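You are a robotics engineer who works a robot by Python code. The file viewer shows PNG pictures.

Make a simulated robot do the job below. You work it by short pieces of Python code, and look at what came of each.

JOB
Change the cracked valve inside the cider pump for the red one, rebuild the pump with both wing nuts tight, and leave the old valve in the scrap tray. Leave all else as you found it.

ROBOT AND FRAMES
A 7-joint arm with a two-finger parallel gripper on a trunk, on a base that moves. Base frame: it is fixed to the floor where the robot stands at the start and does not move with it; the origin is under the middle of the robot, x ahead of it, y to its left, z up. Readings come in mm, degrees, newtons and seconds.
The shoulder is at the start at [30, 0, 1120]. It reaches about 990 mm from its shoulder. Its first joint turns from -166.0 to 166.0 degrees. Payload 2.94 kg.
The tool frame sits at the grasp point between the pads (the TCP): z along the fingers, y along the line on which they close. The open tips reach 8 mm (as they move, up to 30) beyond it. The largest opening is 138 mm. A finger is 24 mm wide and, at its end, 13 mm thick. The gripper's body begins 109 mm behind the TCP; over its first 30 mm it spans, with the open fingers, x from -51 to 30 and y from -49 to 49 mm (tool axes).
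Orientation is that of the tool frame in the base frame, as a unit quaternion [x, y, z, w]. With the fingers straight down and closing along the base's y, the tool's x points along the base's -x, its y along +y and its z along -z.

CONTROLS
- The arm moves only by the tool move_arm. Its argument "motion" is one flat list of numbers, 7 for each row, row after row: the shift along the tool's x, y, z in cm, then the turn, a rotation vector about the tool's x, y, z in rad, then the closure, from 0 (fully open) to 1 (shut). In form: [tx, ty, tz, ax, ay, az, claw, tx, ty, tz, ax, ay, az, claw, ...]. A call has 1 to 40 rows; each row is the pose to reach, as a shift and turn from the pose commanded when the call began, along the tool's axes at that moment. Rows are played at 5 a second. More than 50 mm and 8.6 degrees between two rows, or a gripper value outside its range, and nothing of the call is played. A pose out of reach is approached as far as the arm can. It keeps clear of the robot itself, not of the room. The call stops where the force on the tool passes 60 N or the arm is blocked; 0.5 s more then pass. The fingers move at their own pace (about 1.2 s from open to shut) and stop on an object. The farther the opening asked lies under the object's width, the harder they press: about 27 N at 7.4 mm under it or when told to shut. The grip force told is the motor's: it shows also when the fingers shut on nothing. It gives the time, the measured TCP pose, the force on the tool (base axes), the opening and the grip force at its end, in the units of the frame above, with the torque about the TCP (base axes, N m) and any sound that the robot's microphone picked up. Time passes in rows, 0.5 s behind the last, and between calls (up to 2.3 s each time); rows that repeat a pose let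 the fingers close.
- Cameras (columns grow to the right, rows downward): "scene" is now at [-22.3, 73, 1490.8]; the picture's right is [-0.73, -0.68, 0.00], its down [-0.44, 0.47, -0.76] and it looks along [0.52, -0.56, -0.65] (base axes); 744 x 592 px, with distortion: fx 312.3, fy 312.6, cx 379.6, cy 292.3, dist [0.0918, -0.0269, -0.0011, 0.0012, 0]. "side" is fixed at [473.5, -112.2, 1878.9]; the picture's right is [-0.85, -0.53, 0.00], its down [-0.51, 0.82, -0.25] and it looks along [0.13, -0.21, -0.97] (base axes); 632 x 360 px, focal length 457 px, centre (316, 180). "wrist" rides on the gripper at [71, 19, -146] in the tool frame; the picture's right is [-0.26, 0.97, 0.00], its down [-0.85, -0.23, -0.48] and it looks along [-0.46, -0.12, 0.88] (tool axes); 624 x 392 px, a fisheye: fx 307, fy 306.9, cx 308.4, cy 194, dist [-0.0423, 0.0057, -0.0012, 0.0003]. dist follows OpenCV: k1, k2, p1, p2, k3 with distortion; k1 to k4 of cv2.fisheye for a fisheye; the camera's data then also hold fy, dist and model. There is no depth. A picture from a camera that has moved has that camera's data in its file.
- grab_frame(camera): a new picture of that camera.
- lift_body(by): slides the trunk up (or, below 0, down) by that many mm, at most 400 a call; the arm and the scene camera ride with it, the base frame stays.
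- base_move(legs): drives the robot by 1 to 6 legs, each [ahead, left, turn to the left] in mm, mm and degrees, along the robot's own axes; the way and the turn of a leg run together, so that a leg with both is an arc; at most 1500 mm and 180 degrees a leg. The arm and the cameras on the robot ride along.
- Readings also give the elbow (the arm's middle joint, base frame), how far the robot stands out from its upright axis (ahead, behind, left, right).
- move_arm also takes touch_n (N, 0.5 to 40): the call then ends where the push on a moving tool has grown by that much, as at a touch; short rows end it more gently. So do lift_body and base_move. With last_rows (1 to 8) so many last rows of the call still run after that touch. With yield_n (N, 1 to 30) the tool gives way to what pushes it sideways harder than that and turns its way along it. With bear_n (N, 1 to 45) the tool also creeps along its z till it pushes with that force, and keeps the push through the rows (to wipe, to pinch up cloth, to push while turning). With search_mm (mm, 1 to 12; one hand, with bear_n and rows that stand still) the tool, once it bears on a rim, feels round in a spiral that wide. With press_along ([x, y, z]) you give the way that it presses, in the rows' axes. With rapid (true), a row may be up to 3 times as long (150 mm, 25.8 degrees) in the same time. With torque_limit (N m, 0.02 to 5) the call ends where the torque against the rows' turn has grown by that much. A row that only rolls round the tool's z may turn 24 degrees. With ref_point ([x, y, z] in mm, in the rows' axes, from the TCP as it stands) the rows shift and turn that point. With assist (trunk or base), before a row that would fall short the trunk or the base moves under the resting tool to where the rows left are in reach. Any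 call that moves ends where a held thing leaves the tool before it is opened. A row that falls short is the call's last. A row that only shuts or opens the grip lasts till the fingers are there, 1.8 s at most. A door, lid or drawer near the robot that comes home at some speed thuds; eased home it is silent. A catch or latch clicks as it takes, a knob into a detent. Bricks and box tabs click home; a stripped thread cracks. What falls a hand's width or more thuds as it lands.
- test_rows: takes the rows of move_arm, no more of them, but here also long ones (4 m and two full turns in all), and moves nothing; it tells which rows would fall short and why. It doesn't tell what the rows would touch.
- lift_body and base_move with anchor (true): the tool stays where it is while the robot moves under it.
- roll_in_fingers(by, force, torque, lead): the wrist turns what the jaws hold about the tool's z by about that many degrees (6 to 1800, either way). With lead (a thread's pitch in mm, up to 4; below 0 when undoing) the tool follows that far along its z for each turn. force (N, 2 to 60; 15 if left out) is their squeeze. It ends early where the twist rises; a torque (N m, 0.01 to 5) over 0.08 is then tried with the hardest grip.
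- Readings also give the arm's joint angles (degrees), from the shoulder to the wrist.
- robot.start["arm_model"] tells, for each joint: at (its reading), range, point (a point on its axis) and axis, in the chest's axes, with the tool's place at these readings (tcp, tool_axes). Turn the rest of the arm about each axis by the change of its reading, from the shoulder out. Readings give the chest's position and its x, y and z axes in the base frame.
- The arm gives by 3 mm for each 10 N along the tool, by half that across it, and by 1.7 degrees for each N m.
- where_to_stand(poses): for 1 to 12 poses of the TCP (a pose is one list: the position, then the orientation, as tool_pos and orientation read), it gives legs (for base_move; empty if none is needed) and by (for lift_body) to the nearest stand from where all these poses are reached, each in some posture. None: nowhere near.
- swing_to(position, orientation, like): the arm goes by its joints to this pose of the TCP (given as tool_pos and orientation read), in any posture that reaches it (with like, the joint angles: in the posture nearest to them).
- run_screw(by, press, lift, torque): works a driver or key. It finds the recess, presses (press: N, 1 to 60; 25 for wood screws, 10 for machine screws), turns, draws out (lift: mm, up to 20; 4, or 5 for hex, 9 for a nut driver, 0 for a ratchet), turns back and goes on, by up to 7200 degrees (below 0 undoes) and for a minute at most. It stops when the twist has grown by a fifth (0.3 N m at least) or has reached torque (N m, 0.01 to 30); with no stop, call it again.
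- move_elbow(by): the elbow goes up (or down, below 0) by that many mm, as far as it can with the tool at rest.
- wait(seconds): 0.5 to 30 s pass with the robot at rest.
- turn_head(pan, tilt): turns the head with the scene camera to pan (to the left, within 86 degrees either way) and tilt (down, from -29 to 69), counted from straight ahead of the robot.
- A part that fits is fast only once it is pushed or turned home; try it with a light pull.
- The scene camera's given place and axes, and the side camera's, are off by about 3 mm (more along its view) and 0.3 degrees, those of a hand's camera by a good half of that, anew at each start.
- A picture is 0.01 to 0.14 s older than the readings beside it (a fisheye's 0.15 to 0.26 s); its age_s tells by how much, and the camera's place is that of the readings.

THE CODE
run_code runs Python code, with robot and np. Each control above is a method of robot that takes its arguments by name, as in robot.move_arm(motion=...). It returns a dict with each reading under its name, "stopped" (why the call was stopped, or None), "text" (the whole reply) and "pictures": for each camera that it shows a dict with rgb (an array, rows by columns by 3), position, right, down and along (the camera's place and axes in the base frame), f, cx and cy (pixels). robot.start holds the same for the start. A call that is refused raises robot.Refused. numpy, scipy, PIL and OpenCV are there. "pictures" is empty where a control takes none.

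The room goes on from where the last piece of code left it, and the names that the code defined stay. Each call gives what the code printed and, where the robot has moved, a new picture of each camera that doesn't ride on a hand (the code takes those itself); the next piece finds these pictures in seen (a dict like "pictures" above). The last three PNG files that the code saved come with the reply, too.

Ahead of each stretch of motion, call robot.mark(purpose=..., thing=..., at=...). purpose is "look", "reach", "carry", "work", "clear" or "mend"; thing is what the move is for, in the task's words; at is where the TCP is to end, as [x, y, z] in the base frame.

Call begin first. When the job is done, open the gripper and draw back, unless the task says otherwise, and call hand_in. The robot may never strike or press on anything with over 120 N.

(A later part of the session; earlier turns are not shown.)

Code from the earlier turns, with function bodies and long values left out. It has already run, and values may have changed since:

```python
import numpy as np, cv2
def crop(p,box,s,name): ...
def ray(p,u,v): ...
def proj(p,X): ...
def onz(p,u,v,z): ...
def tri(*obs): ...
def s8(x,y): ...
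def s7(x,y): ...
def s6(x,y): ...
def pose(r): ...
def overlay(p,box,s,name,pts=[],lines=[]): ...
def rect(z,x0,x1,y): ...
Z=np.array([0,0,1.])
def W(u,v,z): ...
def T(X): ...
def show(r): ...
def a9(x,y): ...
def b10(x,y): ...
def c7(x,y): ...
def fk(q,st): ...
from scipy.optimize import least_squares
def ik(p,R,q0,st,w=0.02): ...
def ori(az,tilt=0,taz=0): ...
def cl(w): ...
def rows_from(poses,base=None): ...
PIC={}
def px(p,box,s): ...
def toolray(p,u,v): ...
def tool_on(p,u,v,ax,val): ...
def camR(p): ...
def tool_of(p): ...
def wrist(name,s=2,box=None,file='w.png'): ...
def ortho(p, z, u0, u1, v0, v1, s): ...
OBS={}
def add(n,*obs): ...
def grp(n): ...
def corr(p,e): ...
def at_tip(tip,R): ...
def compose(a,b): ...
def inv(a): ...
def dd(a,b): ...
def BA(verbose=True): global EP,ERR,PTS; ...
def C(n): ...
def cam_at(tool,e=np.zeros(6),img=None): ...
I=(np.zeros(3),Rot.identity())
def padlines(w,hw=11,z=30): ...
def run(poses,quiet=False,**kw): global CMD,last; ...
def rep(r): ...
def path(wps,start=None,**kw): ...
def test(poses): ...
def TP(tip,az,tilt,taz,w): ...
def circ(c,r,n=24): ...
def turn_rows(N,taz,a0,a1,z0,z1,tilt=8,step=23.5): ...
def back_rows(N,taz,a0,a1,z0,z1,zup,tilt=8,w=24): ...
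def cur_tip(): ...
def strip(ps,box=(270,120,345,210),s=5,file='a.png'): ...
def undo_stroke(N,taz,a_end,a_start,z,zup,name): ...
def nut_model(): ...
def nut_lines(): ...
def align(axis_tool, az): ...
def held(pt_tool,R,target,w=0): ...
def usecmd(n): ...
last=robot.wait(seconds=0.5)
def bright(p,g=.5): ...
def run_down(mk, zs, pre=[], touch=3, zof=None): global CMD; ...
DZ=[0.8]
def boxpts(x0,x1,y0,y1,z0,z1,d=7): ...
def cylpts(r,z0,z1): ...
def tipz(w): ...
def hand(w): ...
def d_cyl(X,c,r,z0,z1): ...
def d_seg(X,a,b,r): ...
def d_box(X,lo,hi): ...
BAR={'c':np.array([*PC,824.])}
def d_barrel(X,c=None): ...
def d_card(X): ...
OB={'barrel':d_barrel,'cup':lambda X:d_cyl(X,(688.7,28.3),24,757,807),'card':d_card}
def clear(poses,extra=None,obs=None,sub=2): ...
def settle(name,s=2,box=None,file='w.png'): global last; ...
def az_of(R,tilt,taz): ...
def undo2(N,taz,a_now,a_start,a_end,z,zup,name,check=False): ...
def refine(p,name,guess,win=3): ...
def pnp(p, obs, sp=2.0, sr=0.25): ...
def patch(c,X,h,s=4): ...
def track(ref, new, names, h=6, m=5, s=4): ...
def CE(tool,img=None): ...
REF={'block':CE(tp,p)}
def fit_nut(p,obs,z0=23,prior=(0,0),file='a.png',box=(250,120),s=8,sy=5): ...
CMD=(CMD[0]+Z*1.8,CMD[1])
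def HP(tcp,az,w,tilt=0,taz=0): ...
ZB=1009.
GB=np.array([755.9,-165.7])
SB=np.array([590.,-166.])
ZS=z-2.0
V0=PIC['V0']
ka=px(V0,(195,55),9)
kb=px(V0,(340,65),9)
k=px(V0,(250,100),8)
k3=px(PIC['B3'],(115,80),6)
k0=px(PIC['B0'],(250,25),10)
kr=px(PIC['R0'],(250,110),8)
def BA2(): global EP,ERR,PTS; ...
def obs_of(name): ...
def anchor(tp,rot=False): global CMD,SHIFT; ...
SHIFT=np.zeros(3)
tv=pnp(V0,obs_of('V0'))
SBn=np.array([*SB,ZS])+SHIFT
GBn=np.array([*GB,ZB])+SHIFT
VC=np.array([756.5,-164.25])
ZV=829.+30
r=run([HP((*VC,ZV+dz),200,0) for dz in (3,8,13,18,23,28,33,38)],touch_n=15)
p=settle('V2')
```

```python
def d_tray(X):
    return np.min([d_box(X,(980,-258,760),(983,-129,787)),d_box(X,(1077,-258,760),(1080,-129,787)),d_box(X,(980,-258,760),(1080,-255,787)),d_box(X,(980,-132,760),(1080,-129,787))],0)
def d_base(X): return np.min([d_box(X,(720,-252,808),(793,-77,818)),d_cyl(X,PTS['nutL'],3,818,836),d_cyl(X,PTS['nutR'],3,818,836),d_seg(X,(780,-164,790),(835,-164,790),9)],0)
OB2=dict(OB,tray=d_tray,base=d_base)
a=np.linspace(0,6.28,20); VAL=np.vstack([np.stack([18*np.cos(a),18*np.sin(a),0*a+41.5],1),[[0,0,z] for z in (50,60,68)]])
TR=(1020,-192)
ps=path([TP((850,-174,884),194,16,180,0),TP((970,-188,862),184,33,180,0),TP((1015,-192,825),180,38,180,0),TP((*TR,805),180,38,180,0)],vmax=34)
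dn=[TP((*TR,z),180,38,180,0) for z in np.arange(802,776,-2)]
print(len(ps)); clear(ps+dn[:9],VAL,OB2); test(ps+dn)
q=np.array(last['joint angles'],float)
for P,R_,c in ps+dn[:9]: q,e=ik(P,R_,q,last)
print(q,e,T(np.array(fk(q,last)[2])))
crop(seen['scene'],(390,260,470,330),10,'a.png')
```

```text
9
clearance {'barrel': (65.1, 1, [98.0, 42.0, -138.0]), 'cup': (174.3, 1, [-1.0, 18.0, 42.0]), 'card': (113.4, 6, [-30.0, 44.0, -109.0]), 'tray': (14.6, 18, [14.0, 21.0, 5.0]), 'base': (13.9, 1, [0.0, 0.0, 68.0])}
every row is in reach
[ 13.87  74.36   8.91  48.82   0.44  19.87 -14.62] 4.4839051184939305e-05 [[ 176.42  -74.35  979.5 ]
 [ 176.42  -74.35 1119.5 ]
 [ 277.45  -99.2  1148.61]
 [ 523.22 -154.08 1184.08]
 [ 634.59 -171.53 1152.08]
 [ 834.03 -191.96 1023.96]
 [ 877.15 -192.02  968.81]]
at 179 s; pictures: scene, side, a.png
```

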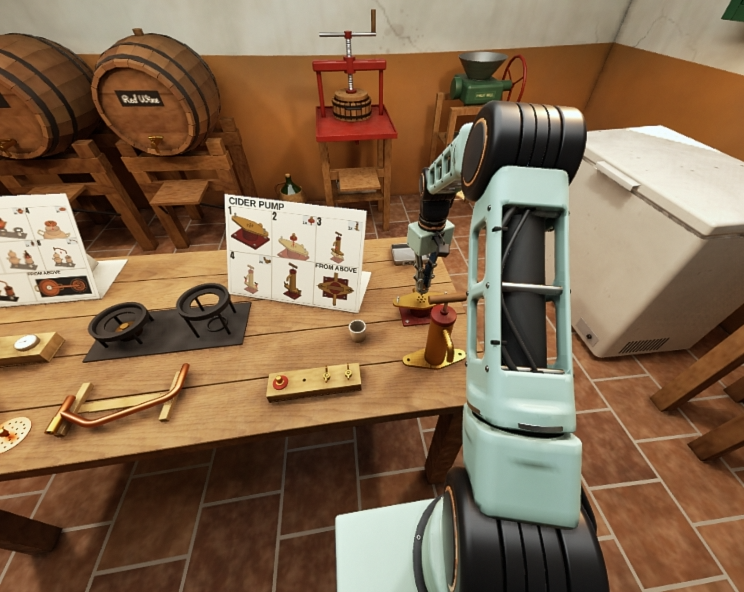

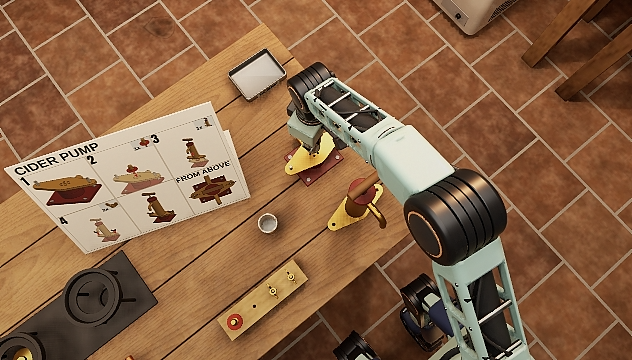

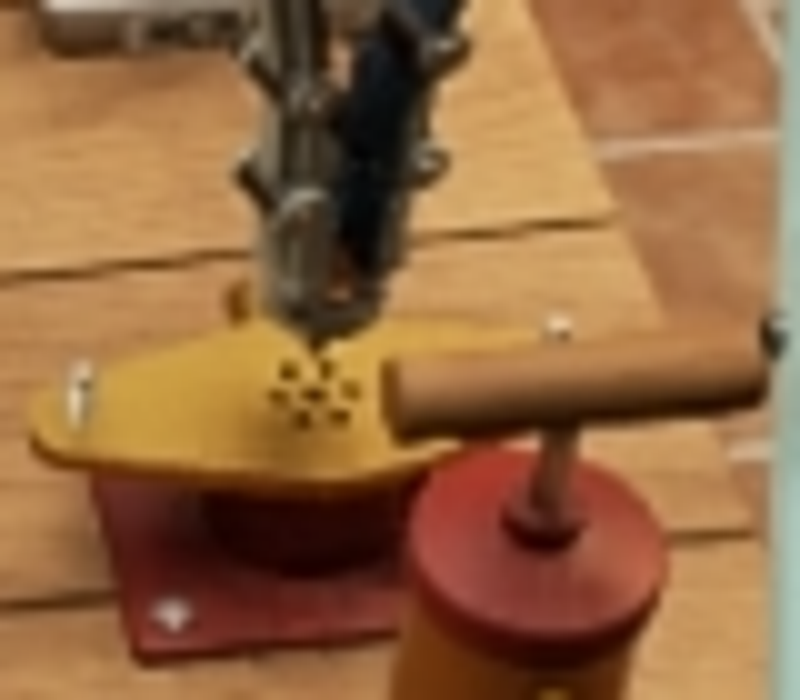

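```python
r=run(ps); print(T(r['elbow']))
p=wrist('T0',file='a.png')
assert r['stopped'] is None
r,z=run_down(lambda z:TP((*TR,z),180,38,180,0),[800,796]+list(np.arange(793,776,-1.8)),touch=2.5)
p=wrist('T1')
```

```text
t 181.5 stop None | tip [1018.6 -189.9  804.8] az -179.9 z [ 0.62  0.   -0.79] | meas-cmd [-1.4  2.  -0.2] [ 0.1 -0.1  0.2] | F [-0.1  1.5 -0.5] M [ 0.03 -0.01 -0.03] w 12.5 g 26.7 q7 -14.8
[ 518.87 -151.63 1199.7 ]
t 183.5 stop stopped in row 7: the force on the tool changed by as much as was asked; the commanded pose now lies on the row's line, as far along as the tool got | tip [1018.5 -191.4  791.4] az -179.7 z [ 0.62  0.   -0.79] | meas-cmd [-1.6  0.5  1. ] [-0.  -0.1  0.3] | F [ 0.2 -0.5  1.4] M [ 0.02 -0.03  0.  ] w 12.5 g 26.7 q7 -15.0
    stopped in row 7 the force on the tool changed by as much as was asked; the commanded pose now lies on the row's line, as far along as the tool got
   z reached 790.3
at 183 s; pictures: scene, side, a.png, w.png
```

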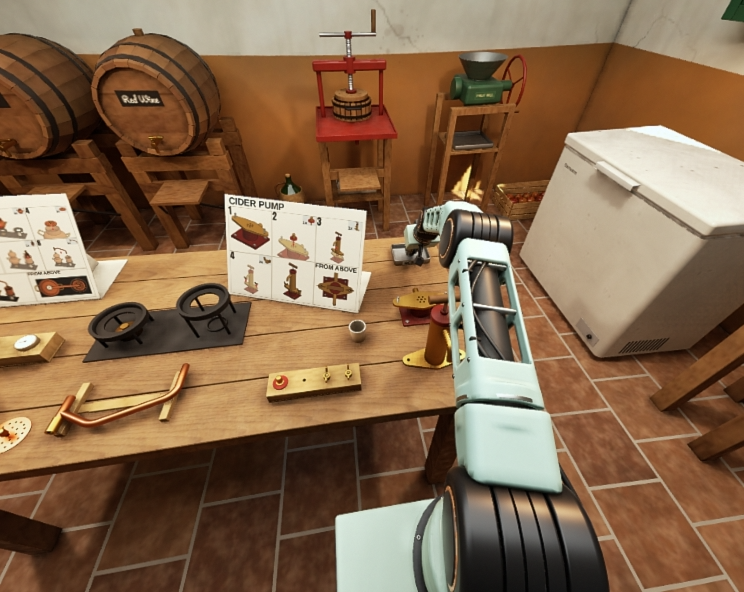

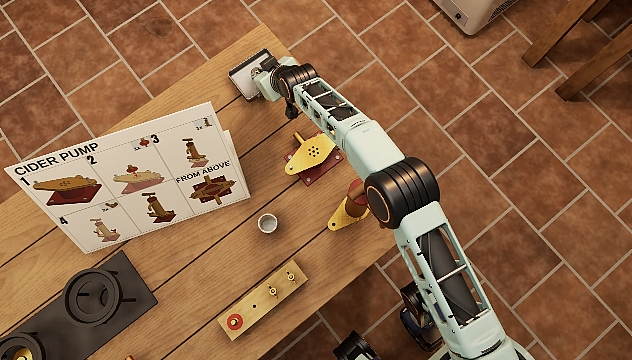

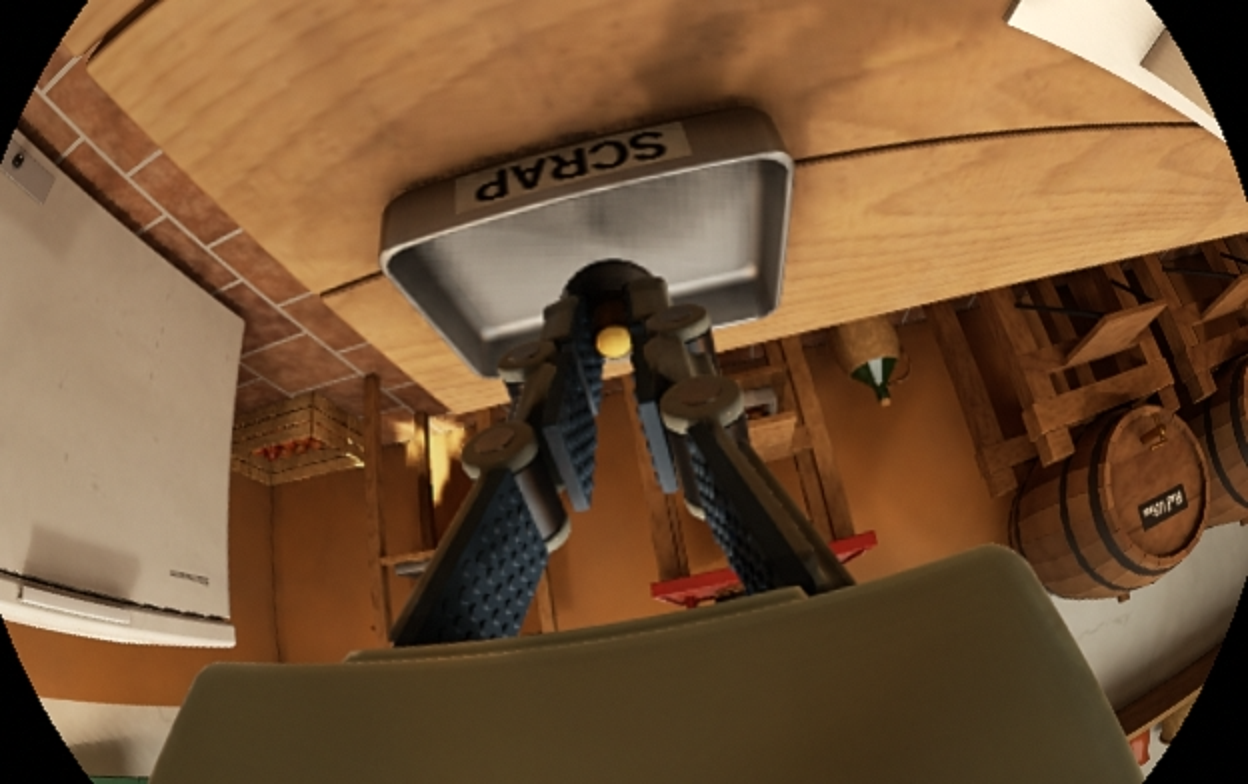

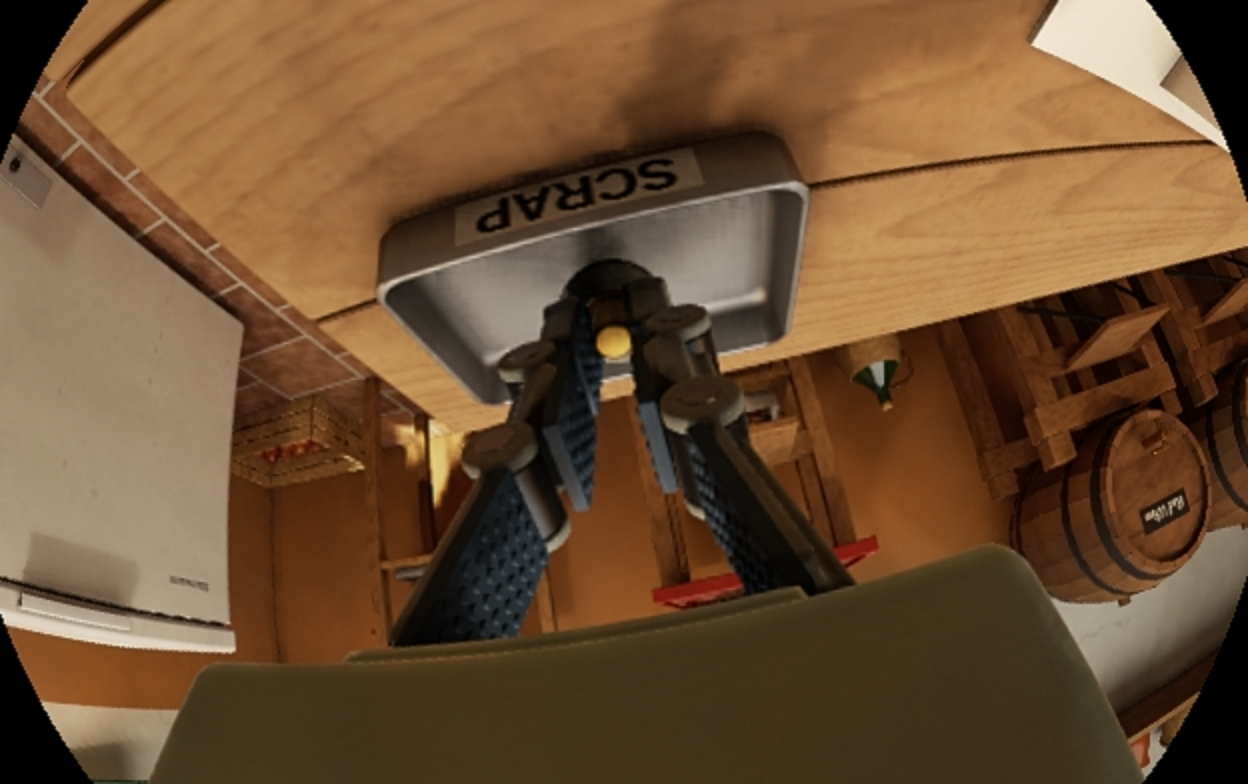

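```python
Rt=CMD[1]; bk=lambda d,w:(CMD[0]-Rt.apply([0,0,d])+Z*d*.3,Rt,cl(w))
robot.mark(purpose='clear',thing='cracked valve',at=bk(40,30)[0].tolist())
r=run([bk(0,30),bk(12,30),bk(40,30)])
p=wrist('T2',file='a.png')
RV=np.array([557.9,227.1])
ps=path([TP((880,-170,885),184,20,180,30),TP((735,-75,895),192,6,180,28),TP((620,110,880),200,0,180,28),TP((*RV,832),200,0,180,28)],vmax=40)
o=clear(ps,obs=OB2); assert min(v[0] for v in o.values())>15
robot.mark(purpose='reach',thing='red valve',at=W(*RV,832).tolist())
r=run(ps); p=settle('N0'); overlay(CE(CMD,p),(250,100,370,220),8,'b.png',[W(*RV,816)],[circ((*RV,793.8),17.8)])
```

```text
t 185.2 stop None | tip [ 995.2 -189.8  836.5] az -179.7 z [ 0.62  0.   -0.79] | meas-cmd [-0.3  2.1  2.6] [-0.  -0.1  0.3] | F [-0.2 -0.6 -0.8] M [ 0.02 -0.   -0.01] w 29.5 g 0.0 q7 -14.7
clearance {'barrel': (62.1, 7, [98.0, 0.0, -138.0]), 'cup': (79.5, 12, [-12.0, -27.0, 30.0]), 'card': (99.8, 6, [-14.0, 37.0, 5.0]), 'tray': (45.5, 1, [12.0, 28.0, 30.0]), 'base': (55.5, 7, [12.0, 21.0, 30.0])}
t 189.1 stop None | tip [553.9 227.  834.7] az -160.0 z [-0. -0. -1.] | meas-cmd [-3.9  0.1  2.7] [-0.3  0.  -0. ] | F [-0.1 -0.7  0.4] M [ 0.05 -0.05  0.  ] w 28.5 g 0.1 q7 25.2
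at 190 s; pictures: scene, side, a.png, w.png, b.png
```

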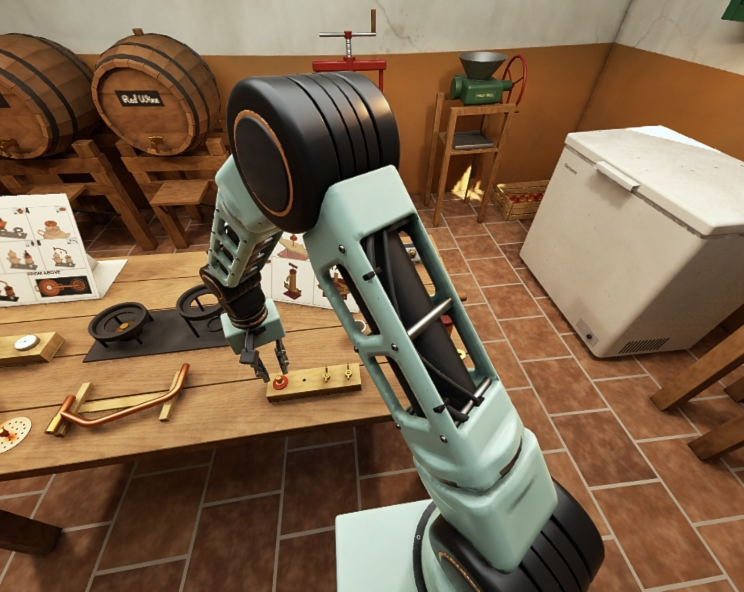

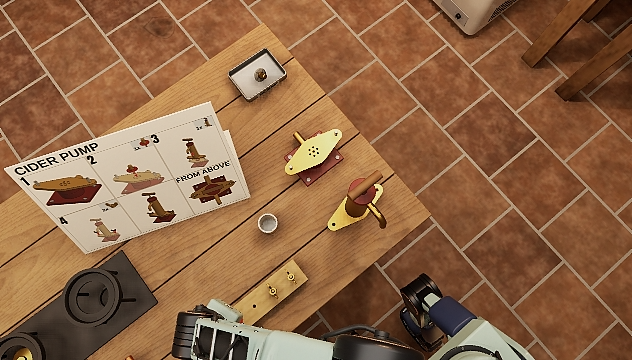

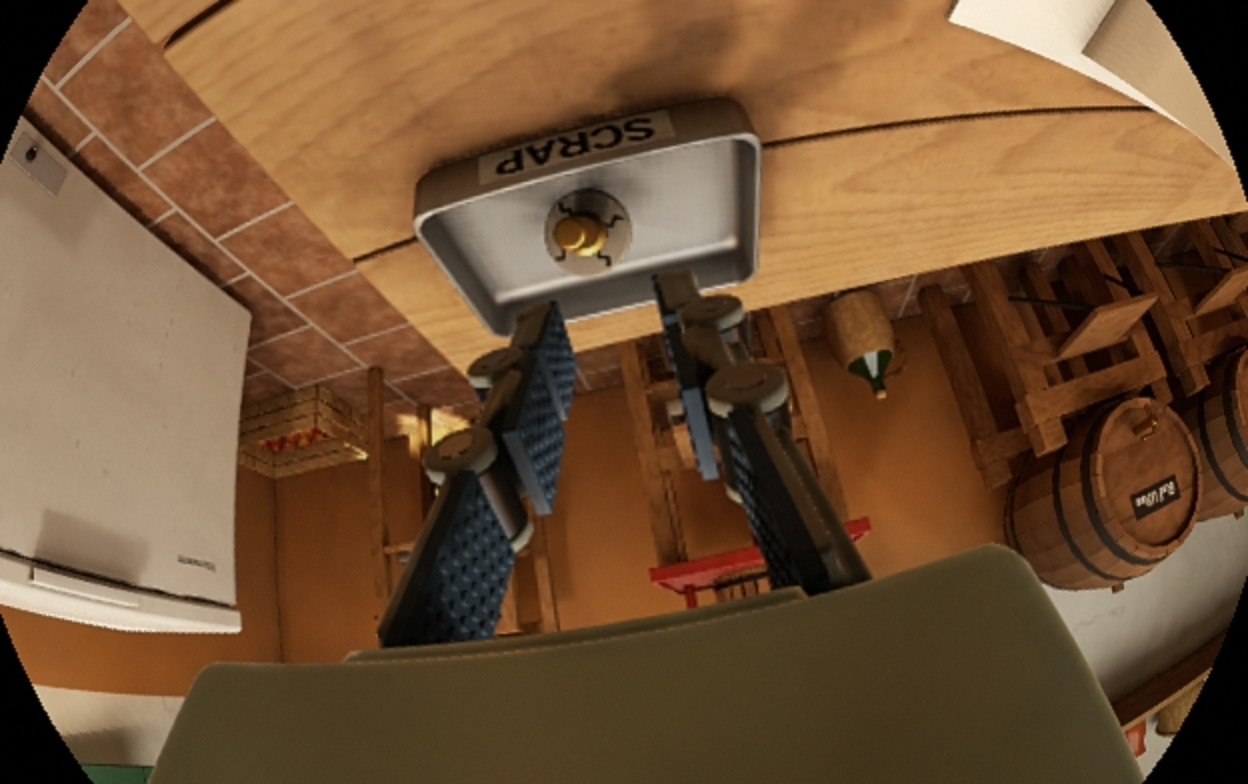

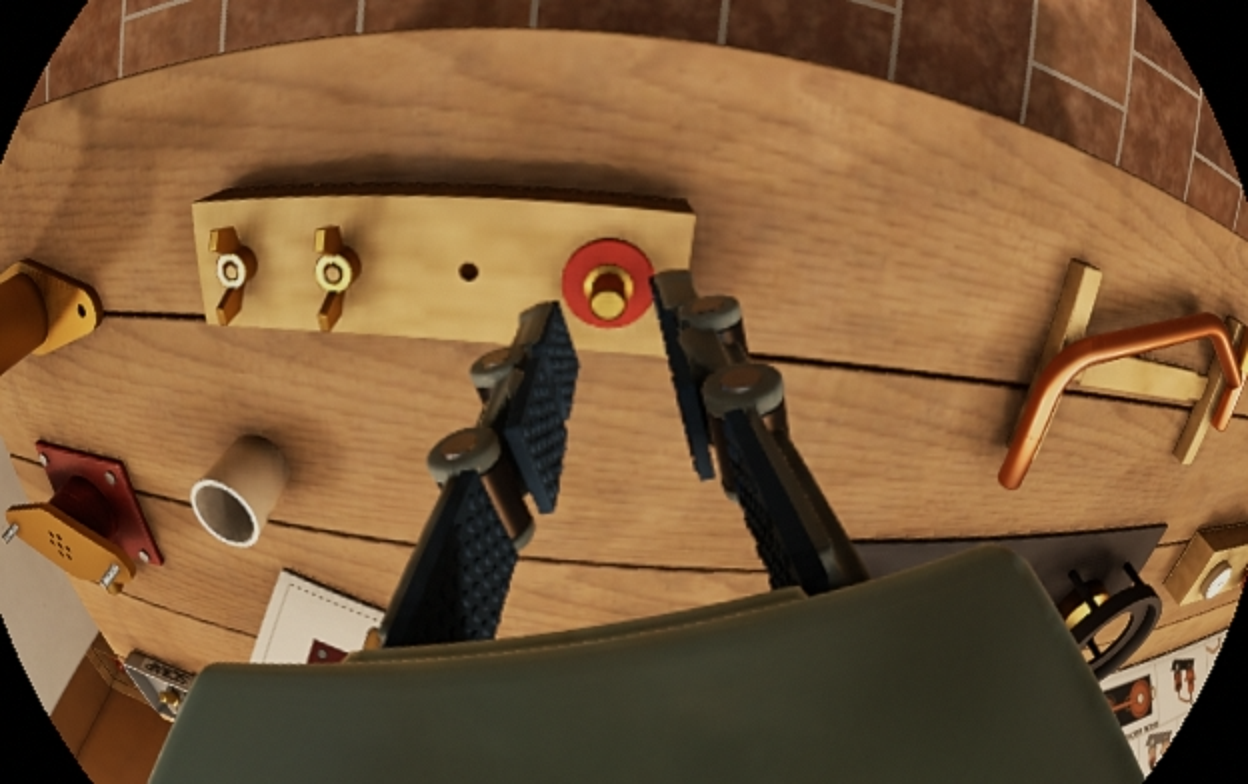

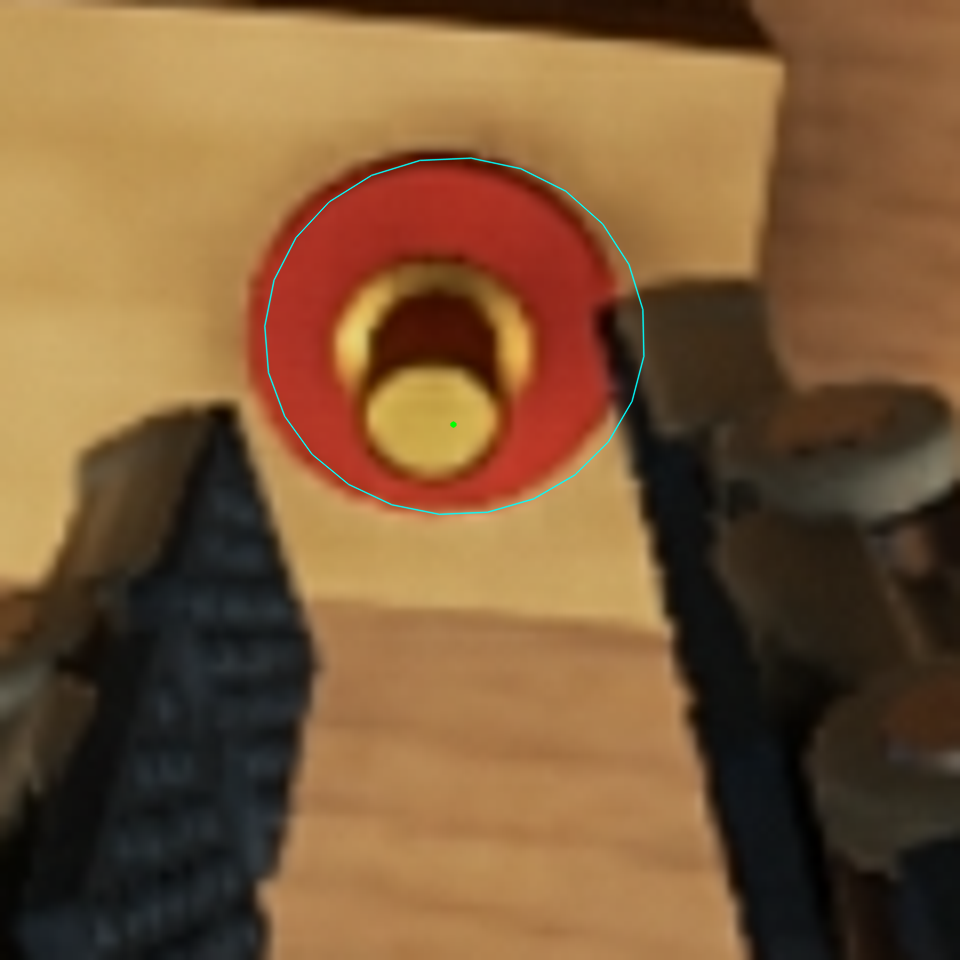

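```python
N0=PIC['N0'];k=px(N0,(250,100),8);k2=px(N0,(0,0),2)
obs=[('knob',k(432,421)),('disc',k(435,337)),('c3',k(785,60)),('hole',k2(469,271.5)),('c2',k2(192,204)),('c1',k2(206,323)),('peg2',k2(231,271.5)),('peg1',k2(333,273))]
tn=pnp(N0,obs); REF['block']=CE(tn,N0); anchor(tn)
k=px(REF['block'],(250,100),8); RV=(T(onz(*k(432,421),816.2))[:2]+T(onz(*k(435,337),793.6))[:2])/2; print(RV,T(onz(*k(432,421),816.2)))
ZR=790.8+11.5+30
r=run([HP((*RV,850),200,24),HP((*RV,839),200,22),HP((*RV,ZR),200,22),HP((*RV,ZR),200,0),HP((*RV,ZR),200,0),HP((*RV,ZR),200,0)])
p=wrist('N1',file=None); p['cmd']=CMD; crop(p,(250,100,370,220),8,'a.png')
assert 9<r['gripper_width']<15
robot.mark(purpose='carry',thing='red valve',at=W(*VC,859).tolist())
r=run([HP((*RV,ZR+dz),200,0) for dz in (3,8,13,18,23,28,33,38)],touch_n=15)
p=wrist('N2'); p['cmd']=CMD; crop(p,(250,100,370,220),8,'b.png')
```

```text
pnp shift [-1.07  1.58  3.39] rot [-0.08 -0.03  0.21] res px [0.3 0.8 0.3 0.1 0.8 0.4 0.4 1.2]
anchored by [-1.07  1.58  3.39] reading-cmd [-3.16 -1.62 -0.69]
[557.95 226.85] [557.94 226.87 816.2 ]
t 191.6 stop None | tip [557.3 225.  800.2] az -159.9 z [-0. -0. -1.] | meas-cmd [-0.5 -1.8 -2.1] [-0.2  0.2  0.1] | F [0.1 0.4 0.7] M [-0.01 -0.01 -0.04] w 12.8 g 27.2 q7 25.2
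    mean force [0.41, 0.67, 0.78]
t 193.7 stop None | tip [557.3 225.3 836.5] az -159.9 z [-0. -0. -1.] | meas-cmd [-0.5 -1.4 -3.8] [-0.2  0.2  0.1] | F [-0.6  0.9 -0.6] M [ 0.01 -0.01 -0.02] w 12.8 g 27.2 q7 24.5
at 194 s; pictures: scene, side, a.png, w.png, b.png
```

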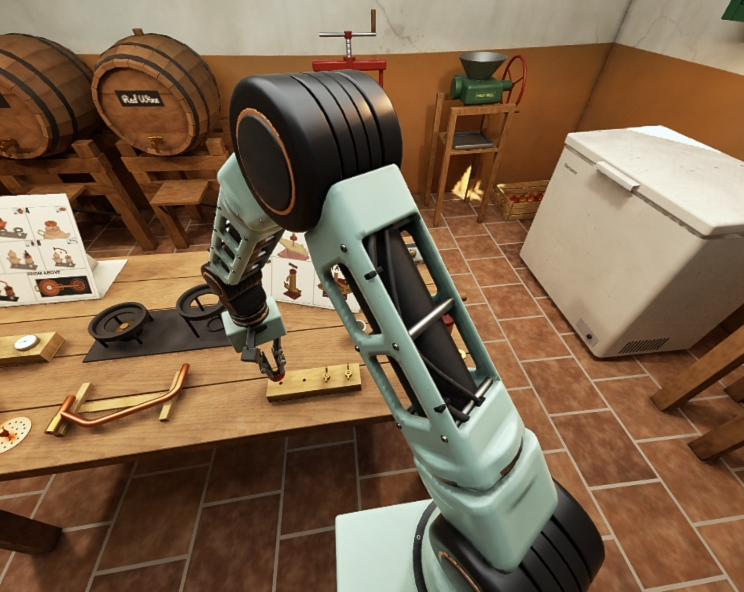

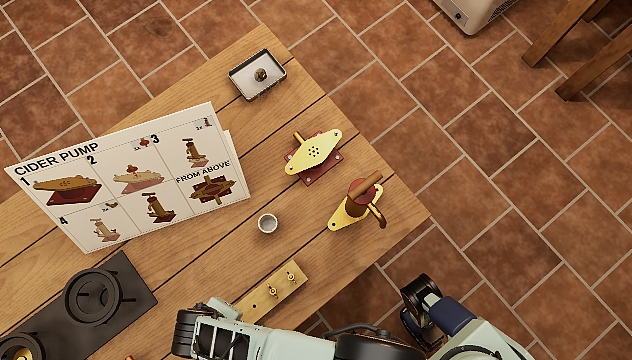

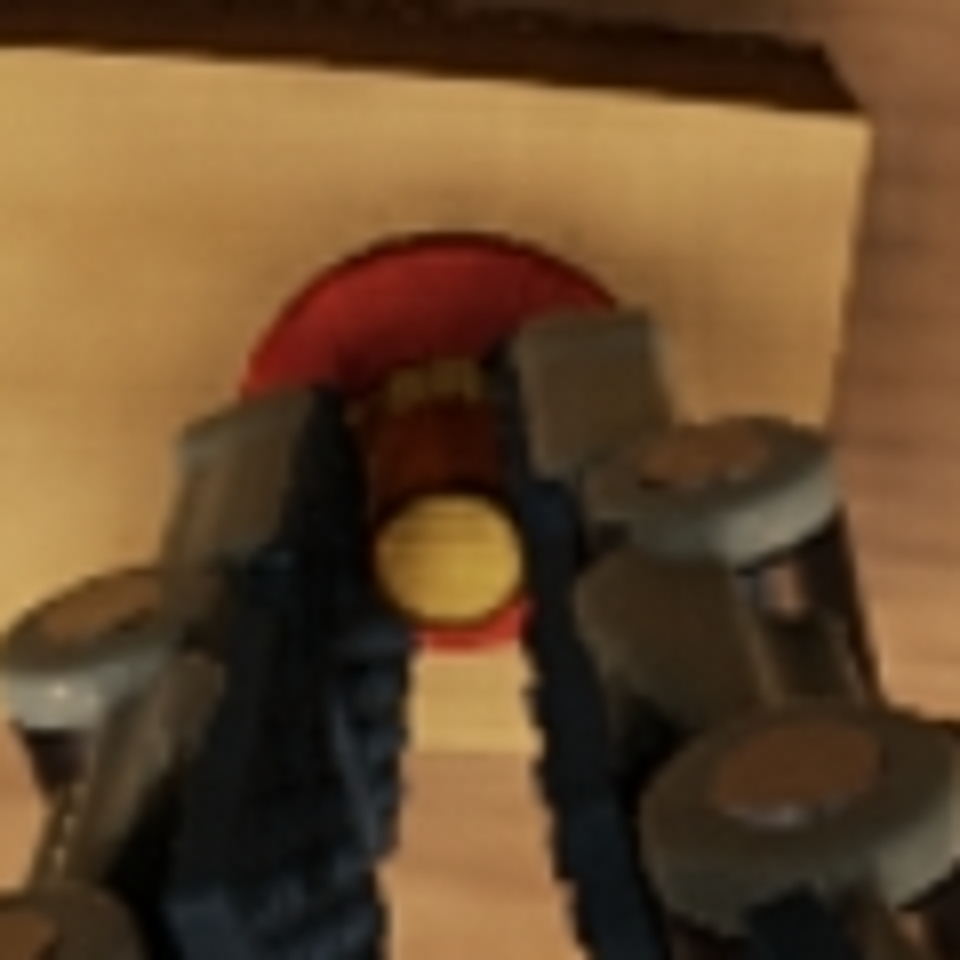

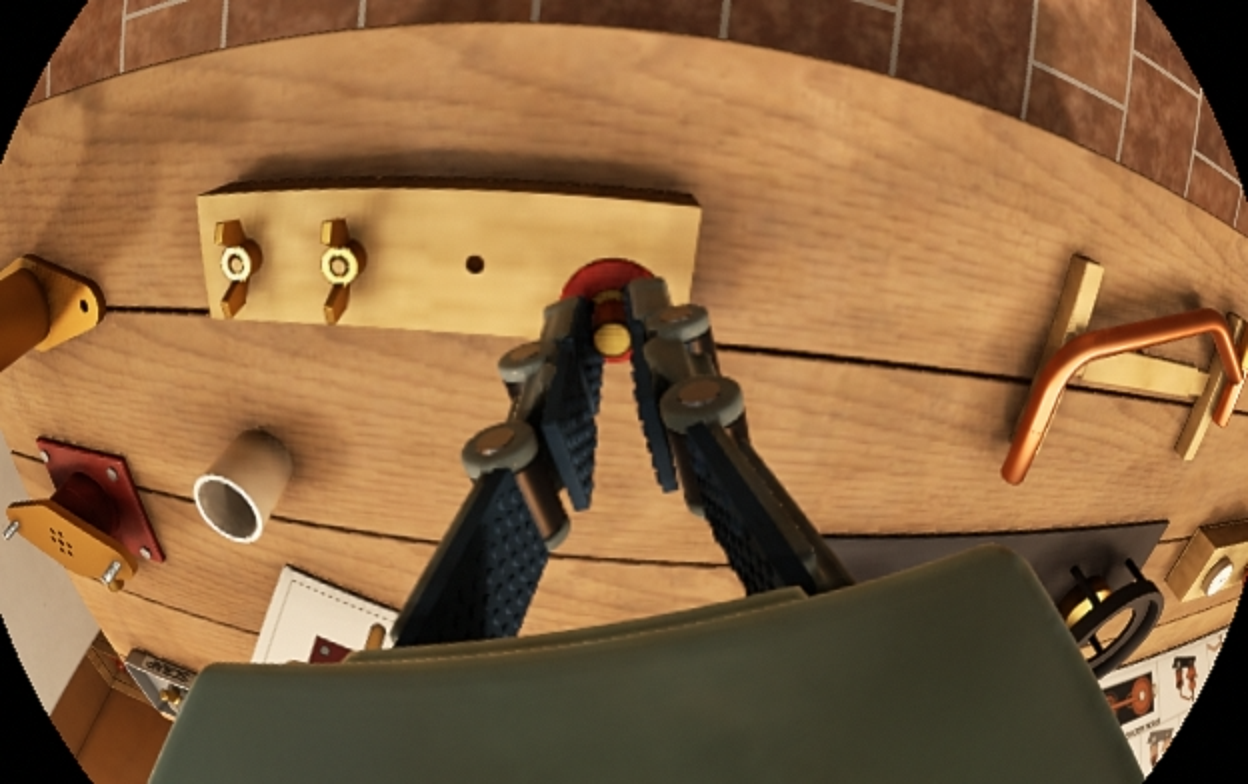

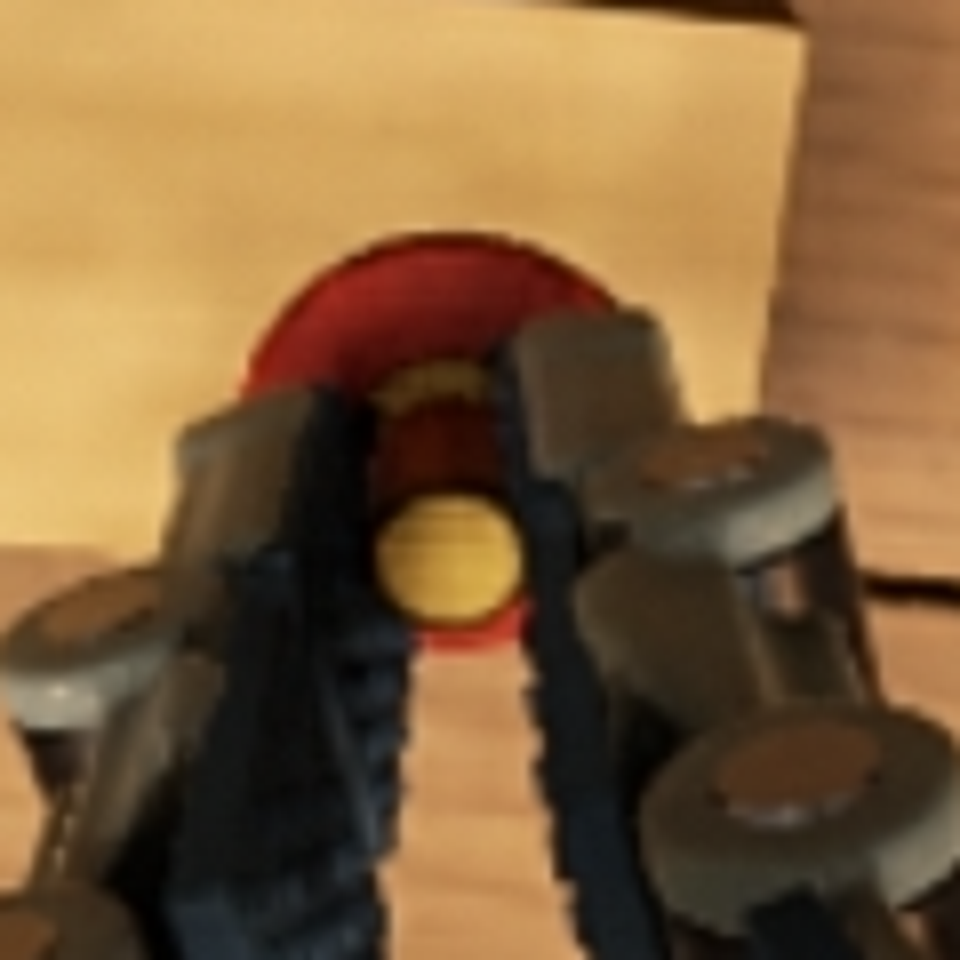

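```python
FE=['nutL','nutR','bolt1','bolt3']
def track_pose(p,ref,names,h=5,m=6,sr=.25):
    obs=track(ref,CE(p['cmd'],p),names,h,m); return pnp(p,obs,sp=3,sr=sr)
t1=track_pose(PIC['V1'],REF['pump'],FE,h=4); print('old valve seated tcp',T(t1[0]),'axis at seat',T(t1[0]+t1[1].apply([0,0,42])))
t2=track_pose(PIC['V2'],REF['pump'],FE,h=4)
CMD=(CMD[0]-Z*1.5,CMD[1])
ps=path([TP((600,160,875),200,0,0,0),TP((690,-20,892),200,0,0,0),TP((748,-145,882),200,0,0,0),TP((*VC,860),200,0,0,0)],vmax=36)
o=clear(ps,VAL[:-1],OB2)
r=run(ps); p=settle('N3')
t3=track_pose(p,REF['pump'],FE,h=4); print('now',T(t3[0]),'stem tip',T(t3[0]+t3[1].apply([0,0,64])))
crop(p,(250,100,370,220),8,'a.png')
```

```text
pnp shift [ 0.38  0.6  -0.26] rot [-0.08 -0.06 -0.01] res px [0.1 0.  0.2 0.1]
old valve seated tcp [ 756.88 -163.65  858.74] axis at seat [ 756.92 -163.7   816.74]
pnp shift [1.49 1.75 0.12] rot [-0.02 -0.08  0.01] res px [0.1 0.  0.1 0. ]
clearance {'barrel': (57.4, 13, [98.0, 42.0, -138.0]), 'cup': (53.2, 7, [0.0, 0.0, 60.0]), 'card': (117.6, 9, [-18.0, 3.0, 42.0]), 'tray': (214.7, 13, [-16.0, -9.0, 42.0]), 'base': (12.0, 13, [0.0, 0.0, 60.0])}
t 196.8 stop None | tip [ 754.2 -167.6  859.8] az -159.9 z [-0. -0. -1.] | meas-cmd [-2.2 -3.3 -0.2] [-0.2  0.2  0.1] | F [ 0.3 -0.4  0.3] M [-0.01  0.01 -0.02] w 12.8 g 26.6 q7 -25.7
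pnp shift [ 0.36 -1.99 -0.97] rot [-0.13  0.05  0.14] res px [0.  0.2 0.1 0.1]
now [ 756.86 -166.24  889.03] stem tip [ 756.8  -166.38  825.03]
at 197 s; pictures: scene, side, w.png, a.png
```

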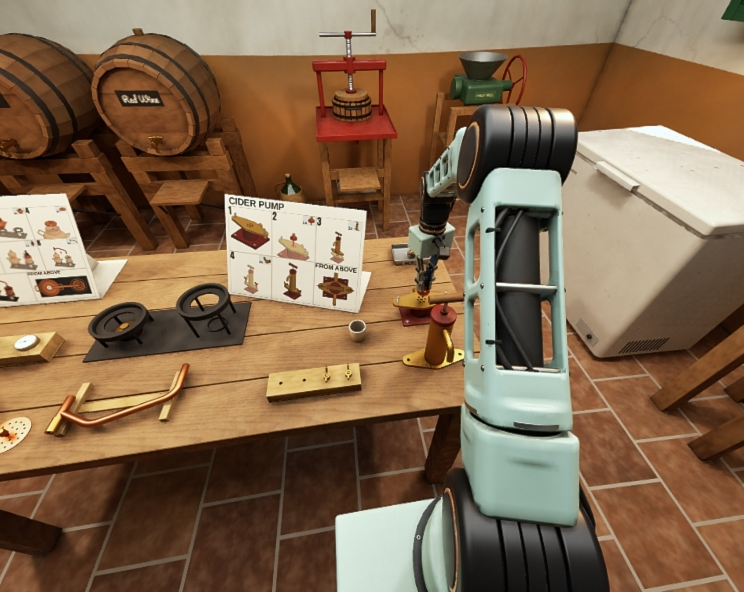

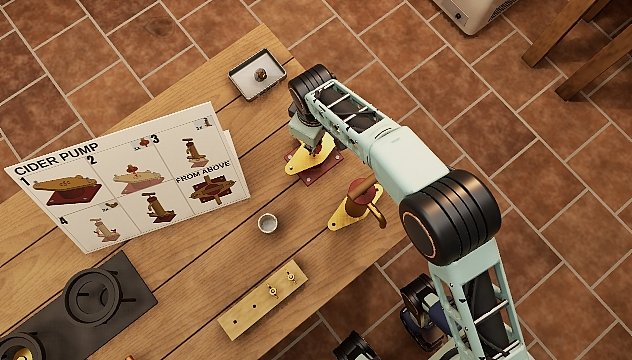

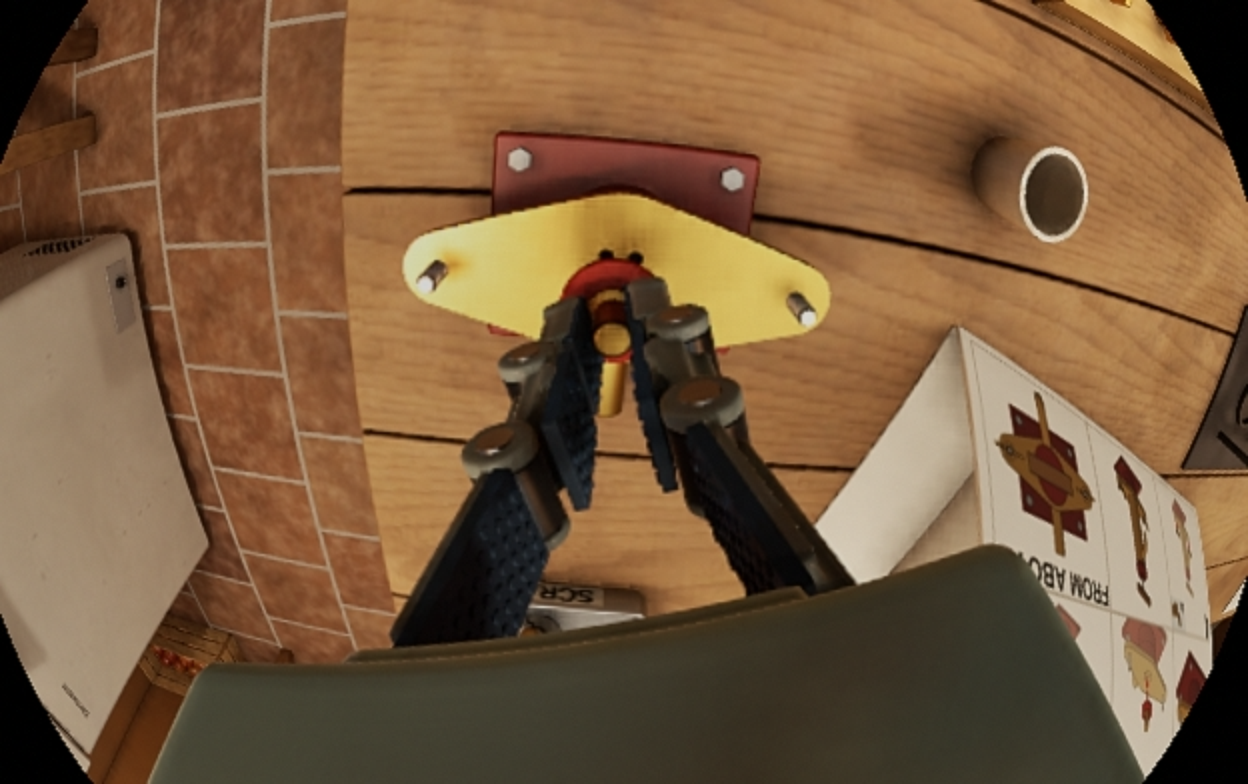

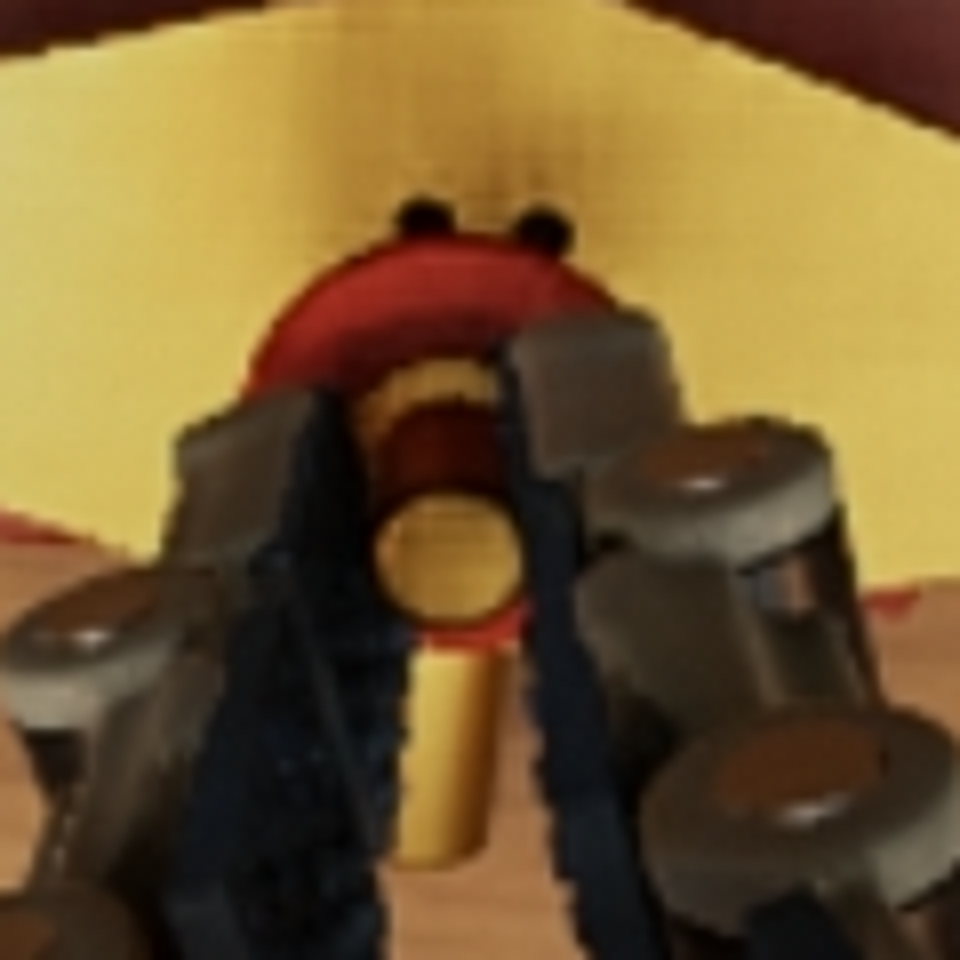

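```python
VT=np.array([757.0,-163.6]); anchor(t3)
r=run([HP((*VT,886.5),200,0),HP((*VT,884),200,0)]); p=settle('N4',file=None)
t4=track_pose(p,REF['pump'],FE,h=4); print('now',T(t4[0]),'stem tip',T(t4[0]+t4[1].apply([0,0,64]))); anchor(t4)
r,z=run_down(lambda z:HP((*VT,z),200,0),[882.5,881,879.5,877.5,874,870,866,862.5,860.5,859,857.5,856,854.5],touch=3)
p=settle('N5'); crop(p,(250,100,370,220),8,'a.png')
t5=track_pose(p,REF['pump'],FE,h=4); print('now',T(t5[0]))
```

```text
anchored by [ 0.36 -1.99 -0.97] reading-cmd [-2.64 -0.87  0.97]
t 198.1 stop None | tip [ 754.5 -163.2  854.2] az -159.9 z [-0. -0. -1.] | meas-cmd [-2.4  0.4  0.2] [-0.2  0.2  0.1] | F [ 0.8  0.8 -0.1] M [-0.03 -0.02  0.  ] w 12.8 g 26.8 q7 -25.3
pnp shift [ 0.27  0.69 -0.16] rot [-0.13  0.02  0.1 ] res px [0.1 0.1 0.2 0.1]
now [ 757.27 -162.91  883.84] stem tip [ 757.25 -163.06  819.84]
anchored by [ 0.27  0.69 -0.16] reading-cmd [-2.73 -0.27  0.36]
t 200.3 stop stopped in row 6: the force on the tool changed by as much as was asked; the commanded pose now lies on the row's line, as far along as the tool got | tip [ 755.1 -165.1  846.4] az -159.8 z [-0.   -0.01 -1.  ] | meas-cmd [-1.7 -1.3  0.4] [-0.3  0.2  0.2] | F [-0.3 -1.7 -1. ] M [-0.08  0.04  0.  ] w 12.8 g 27.3 q7 -25.1
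    stopped in row 6 the force on the tool changed by as much as was asked; the commanded pose now lies on the row's line, as far along as the tool got
   z reached 876.0
pnp shift [ 1.19  0.42 -0.13] rot [-0.2   0.13  0.13] res px [0.1 0.3 0.1 0.3]
now [ 758.19 -163.18  875.92]
at 201 s; pictures: scene, side, w.png, a.png
```

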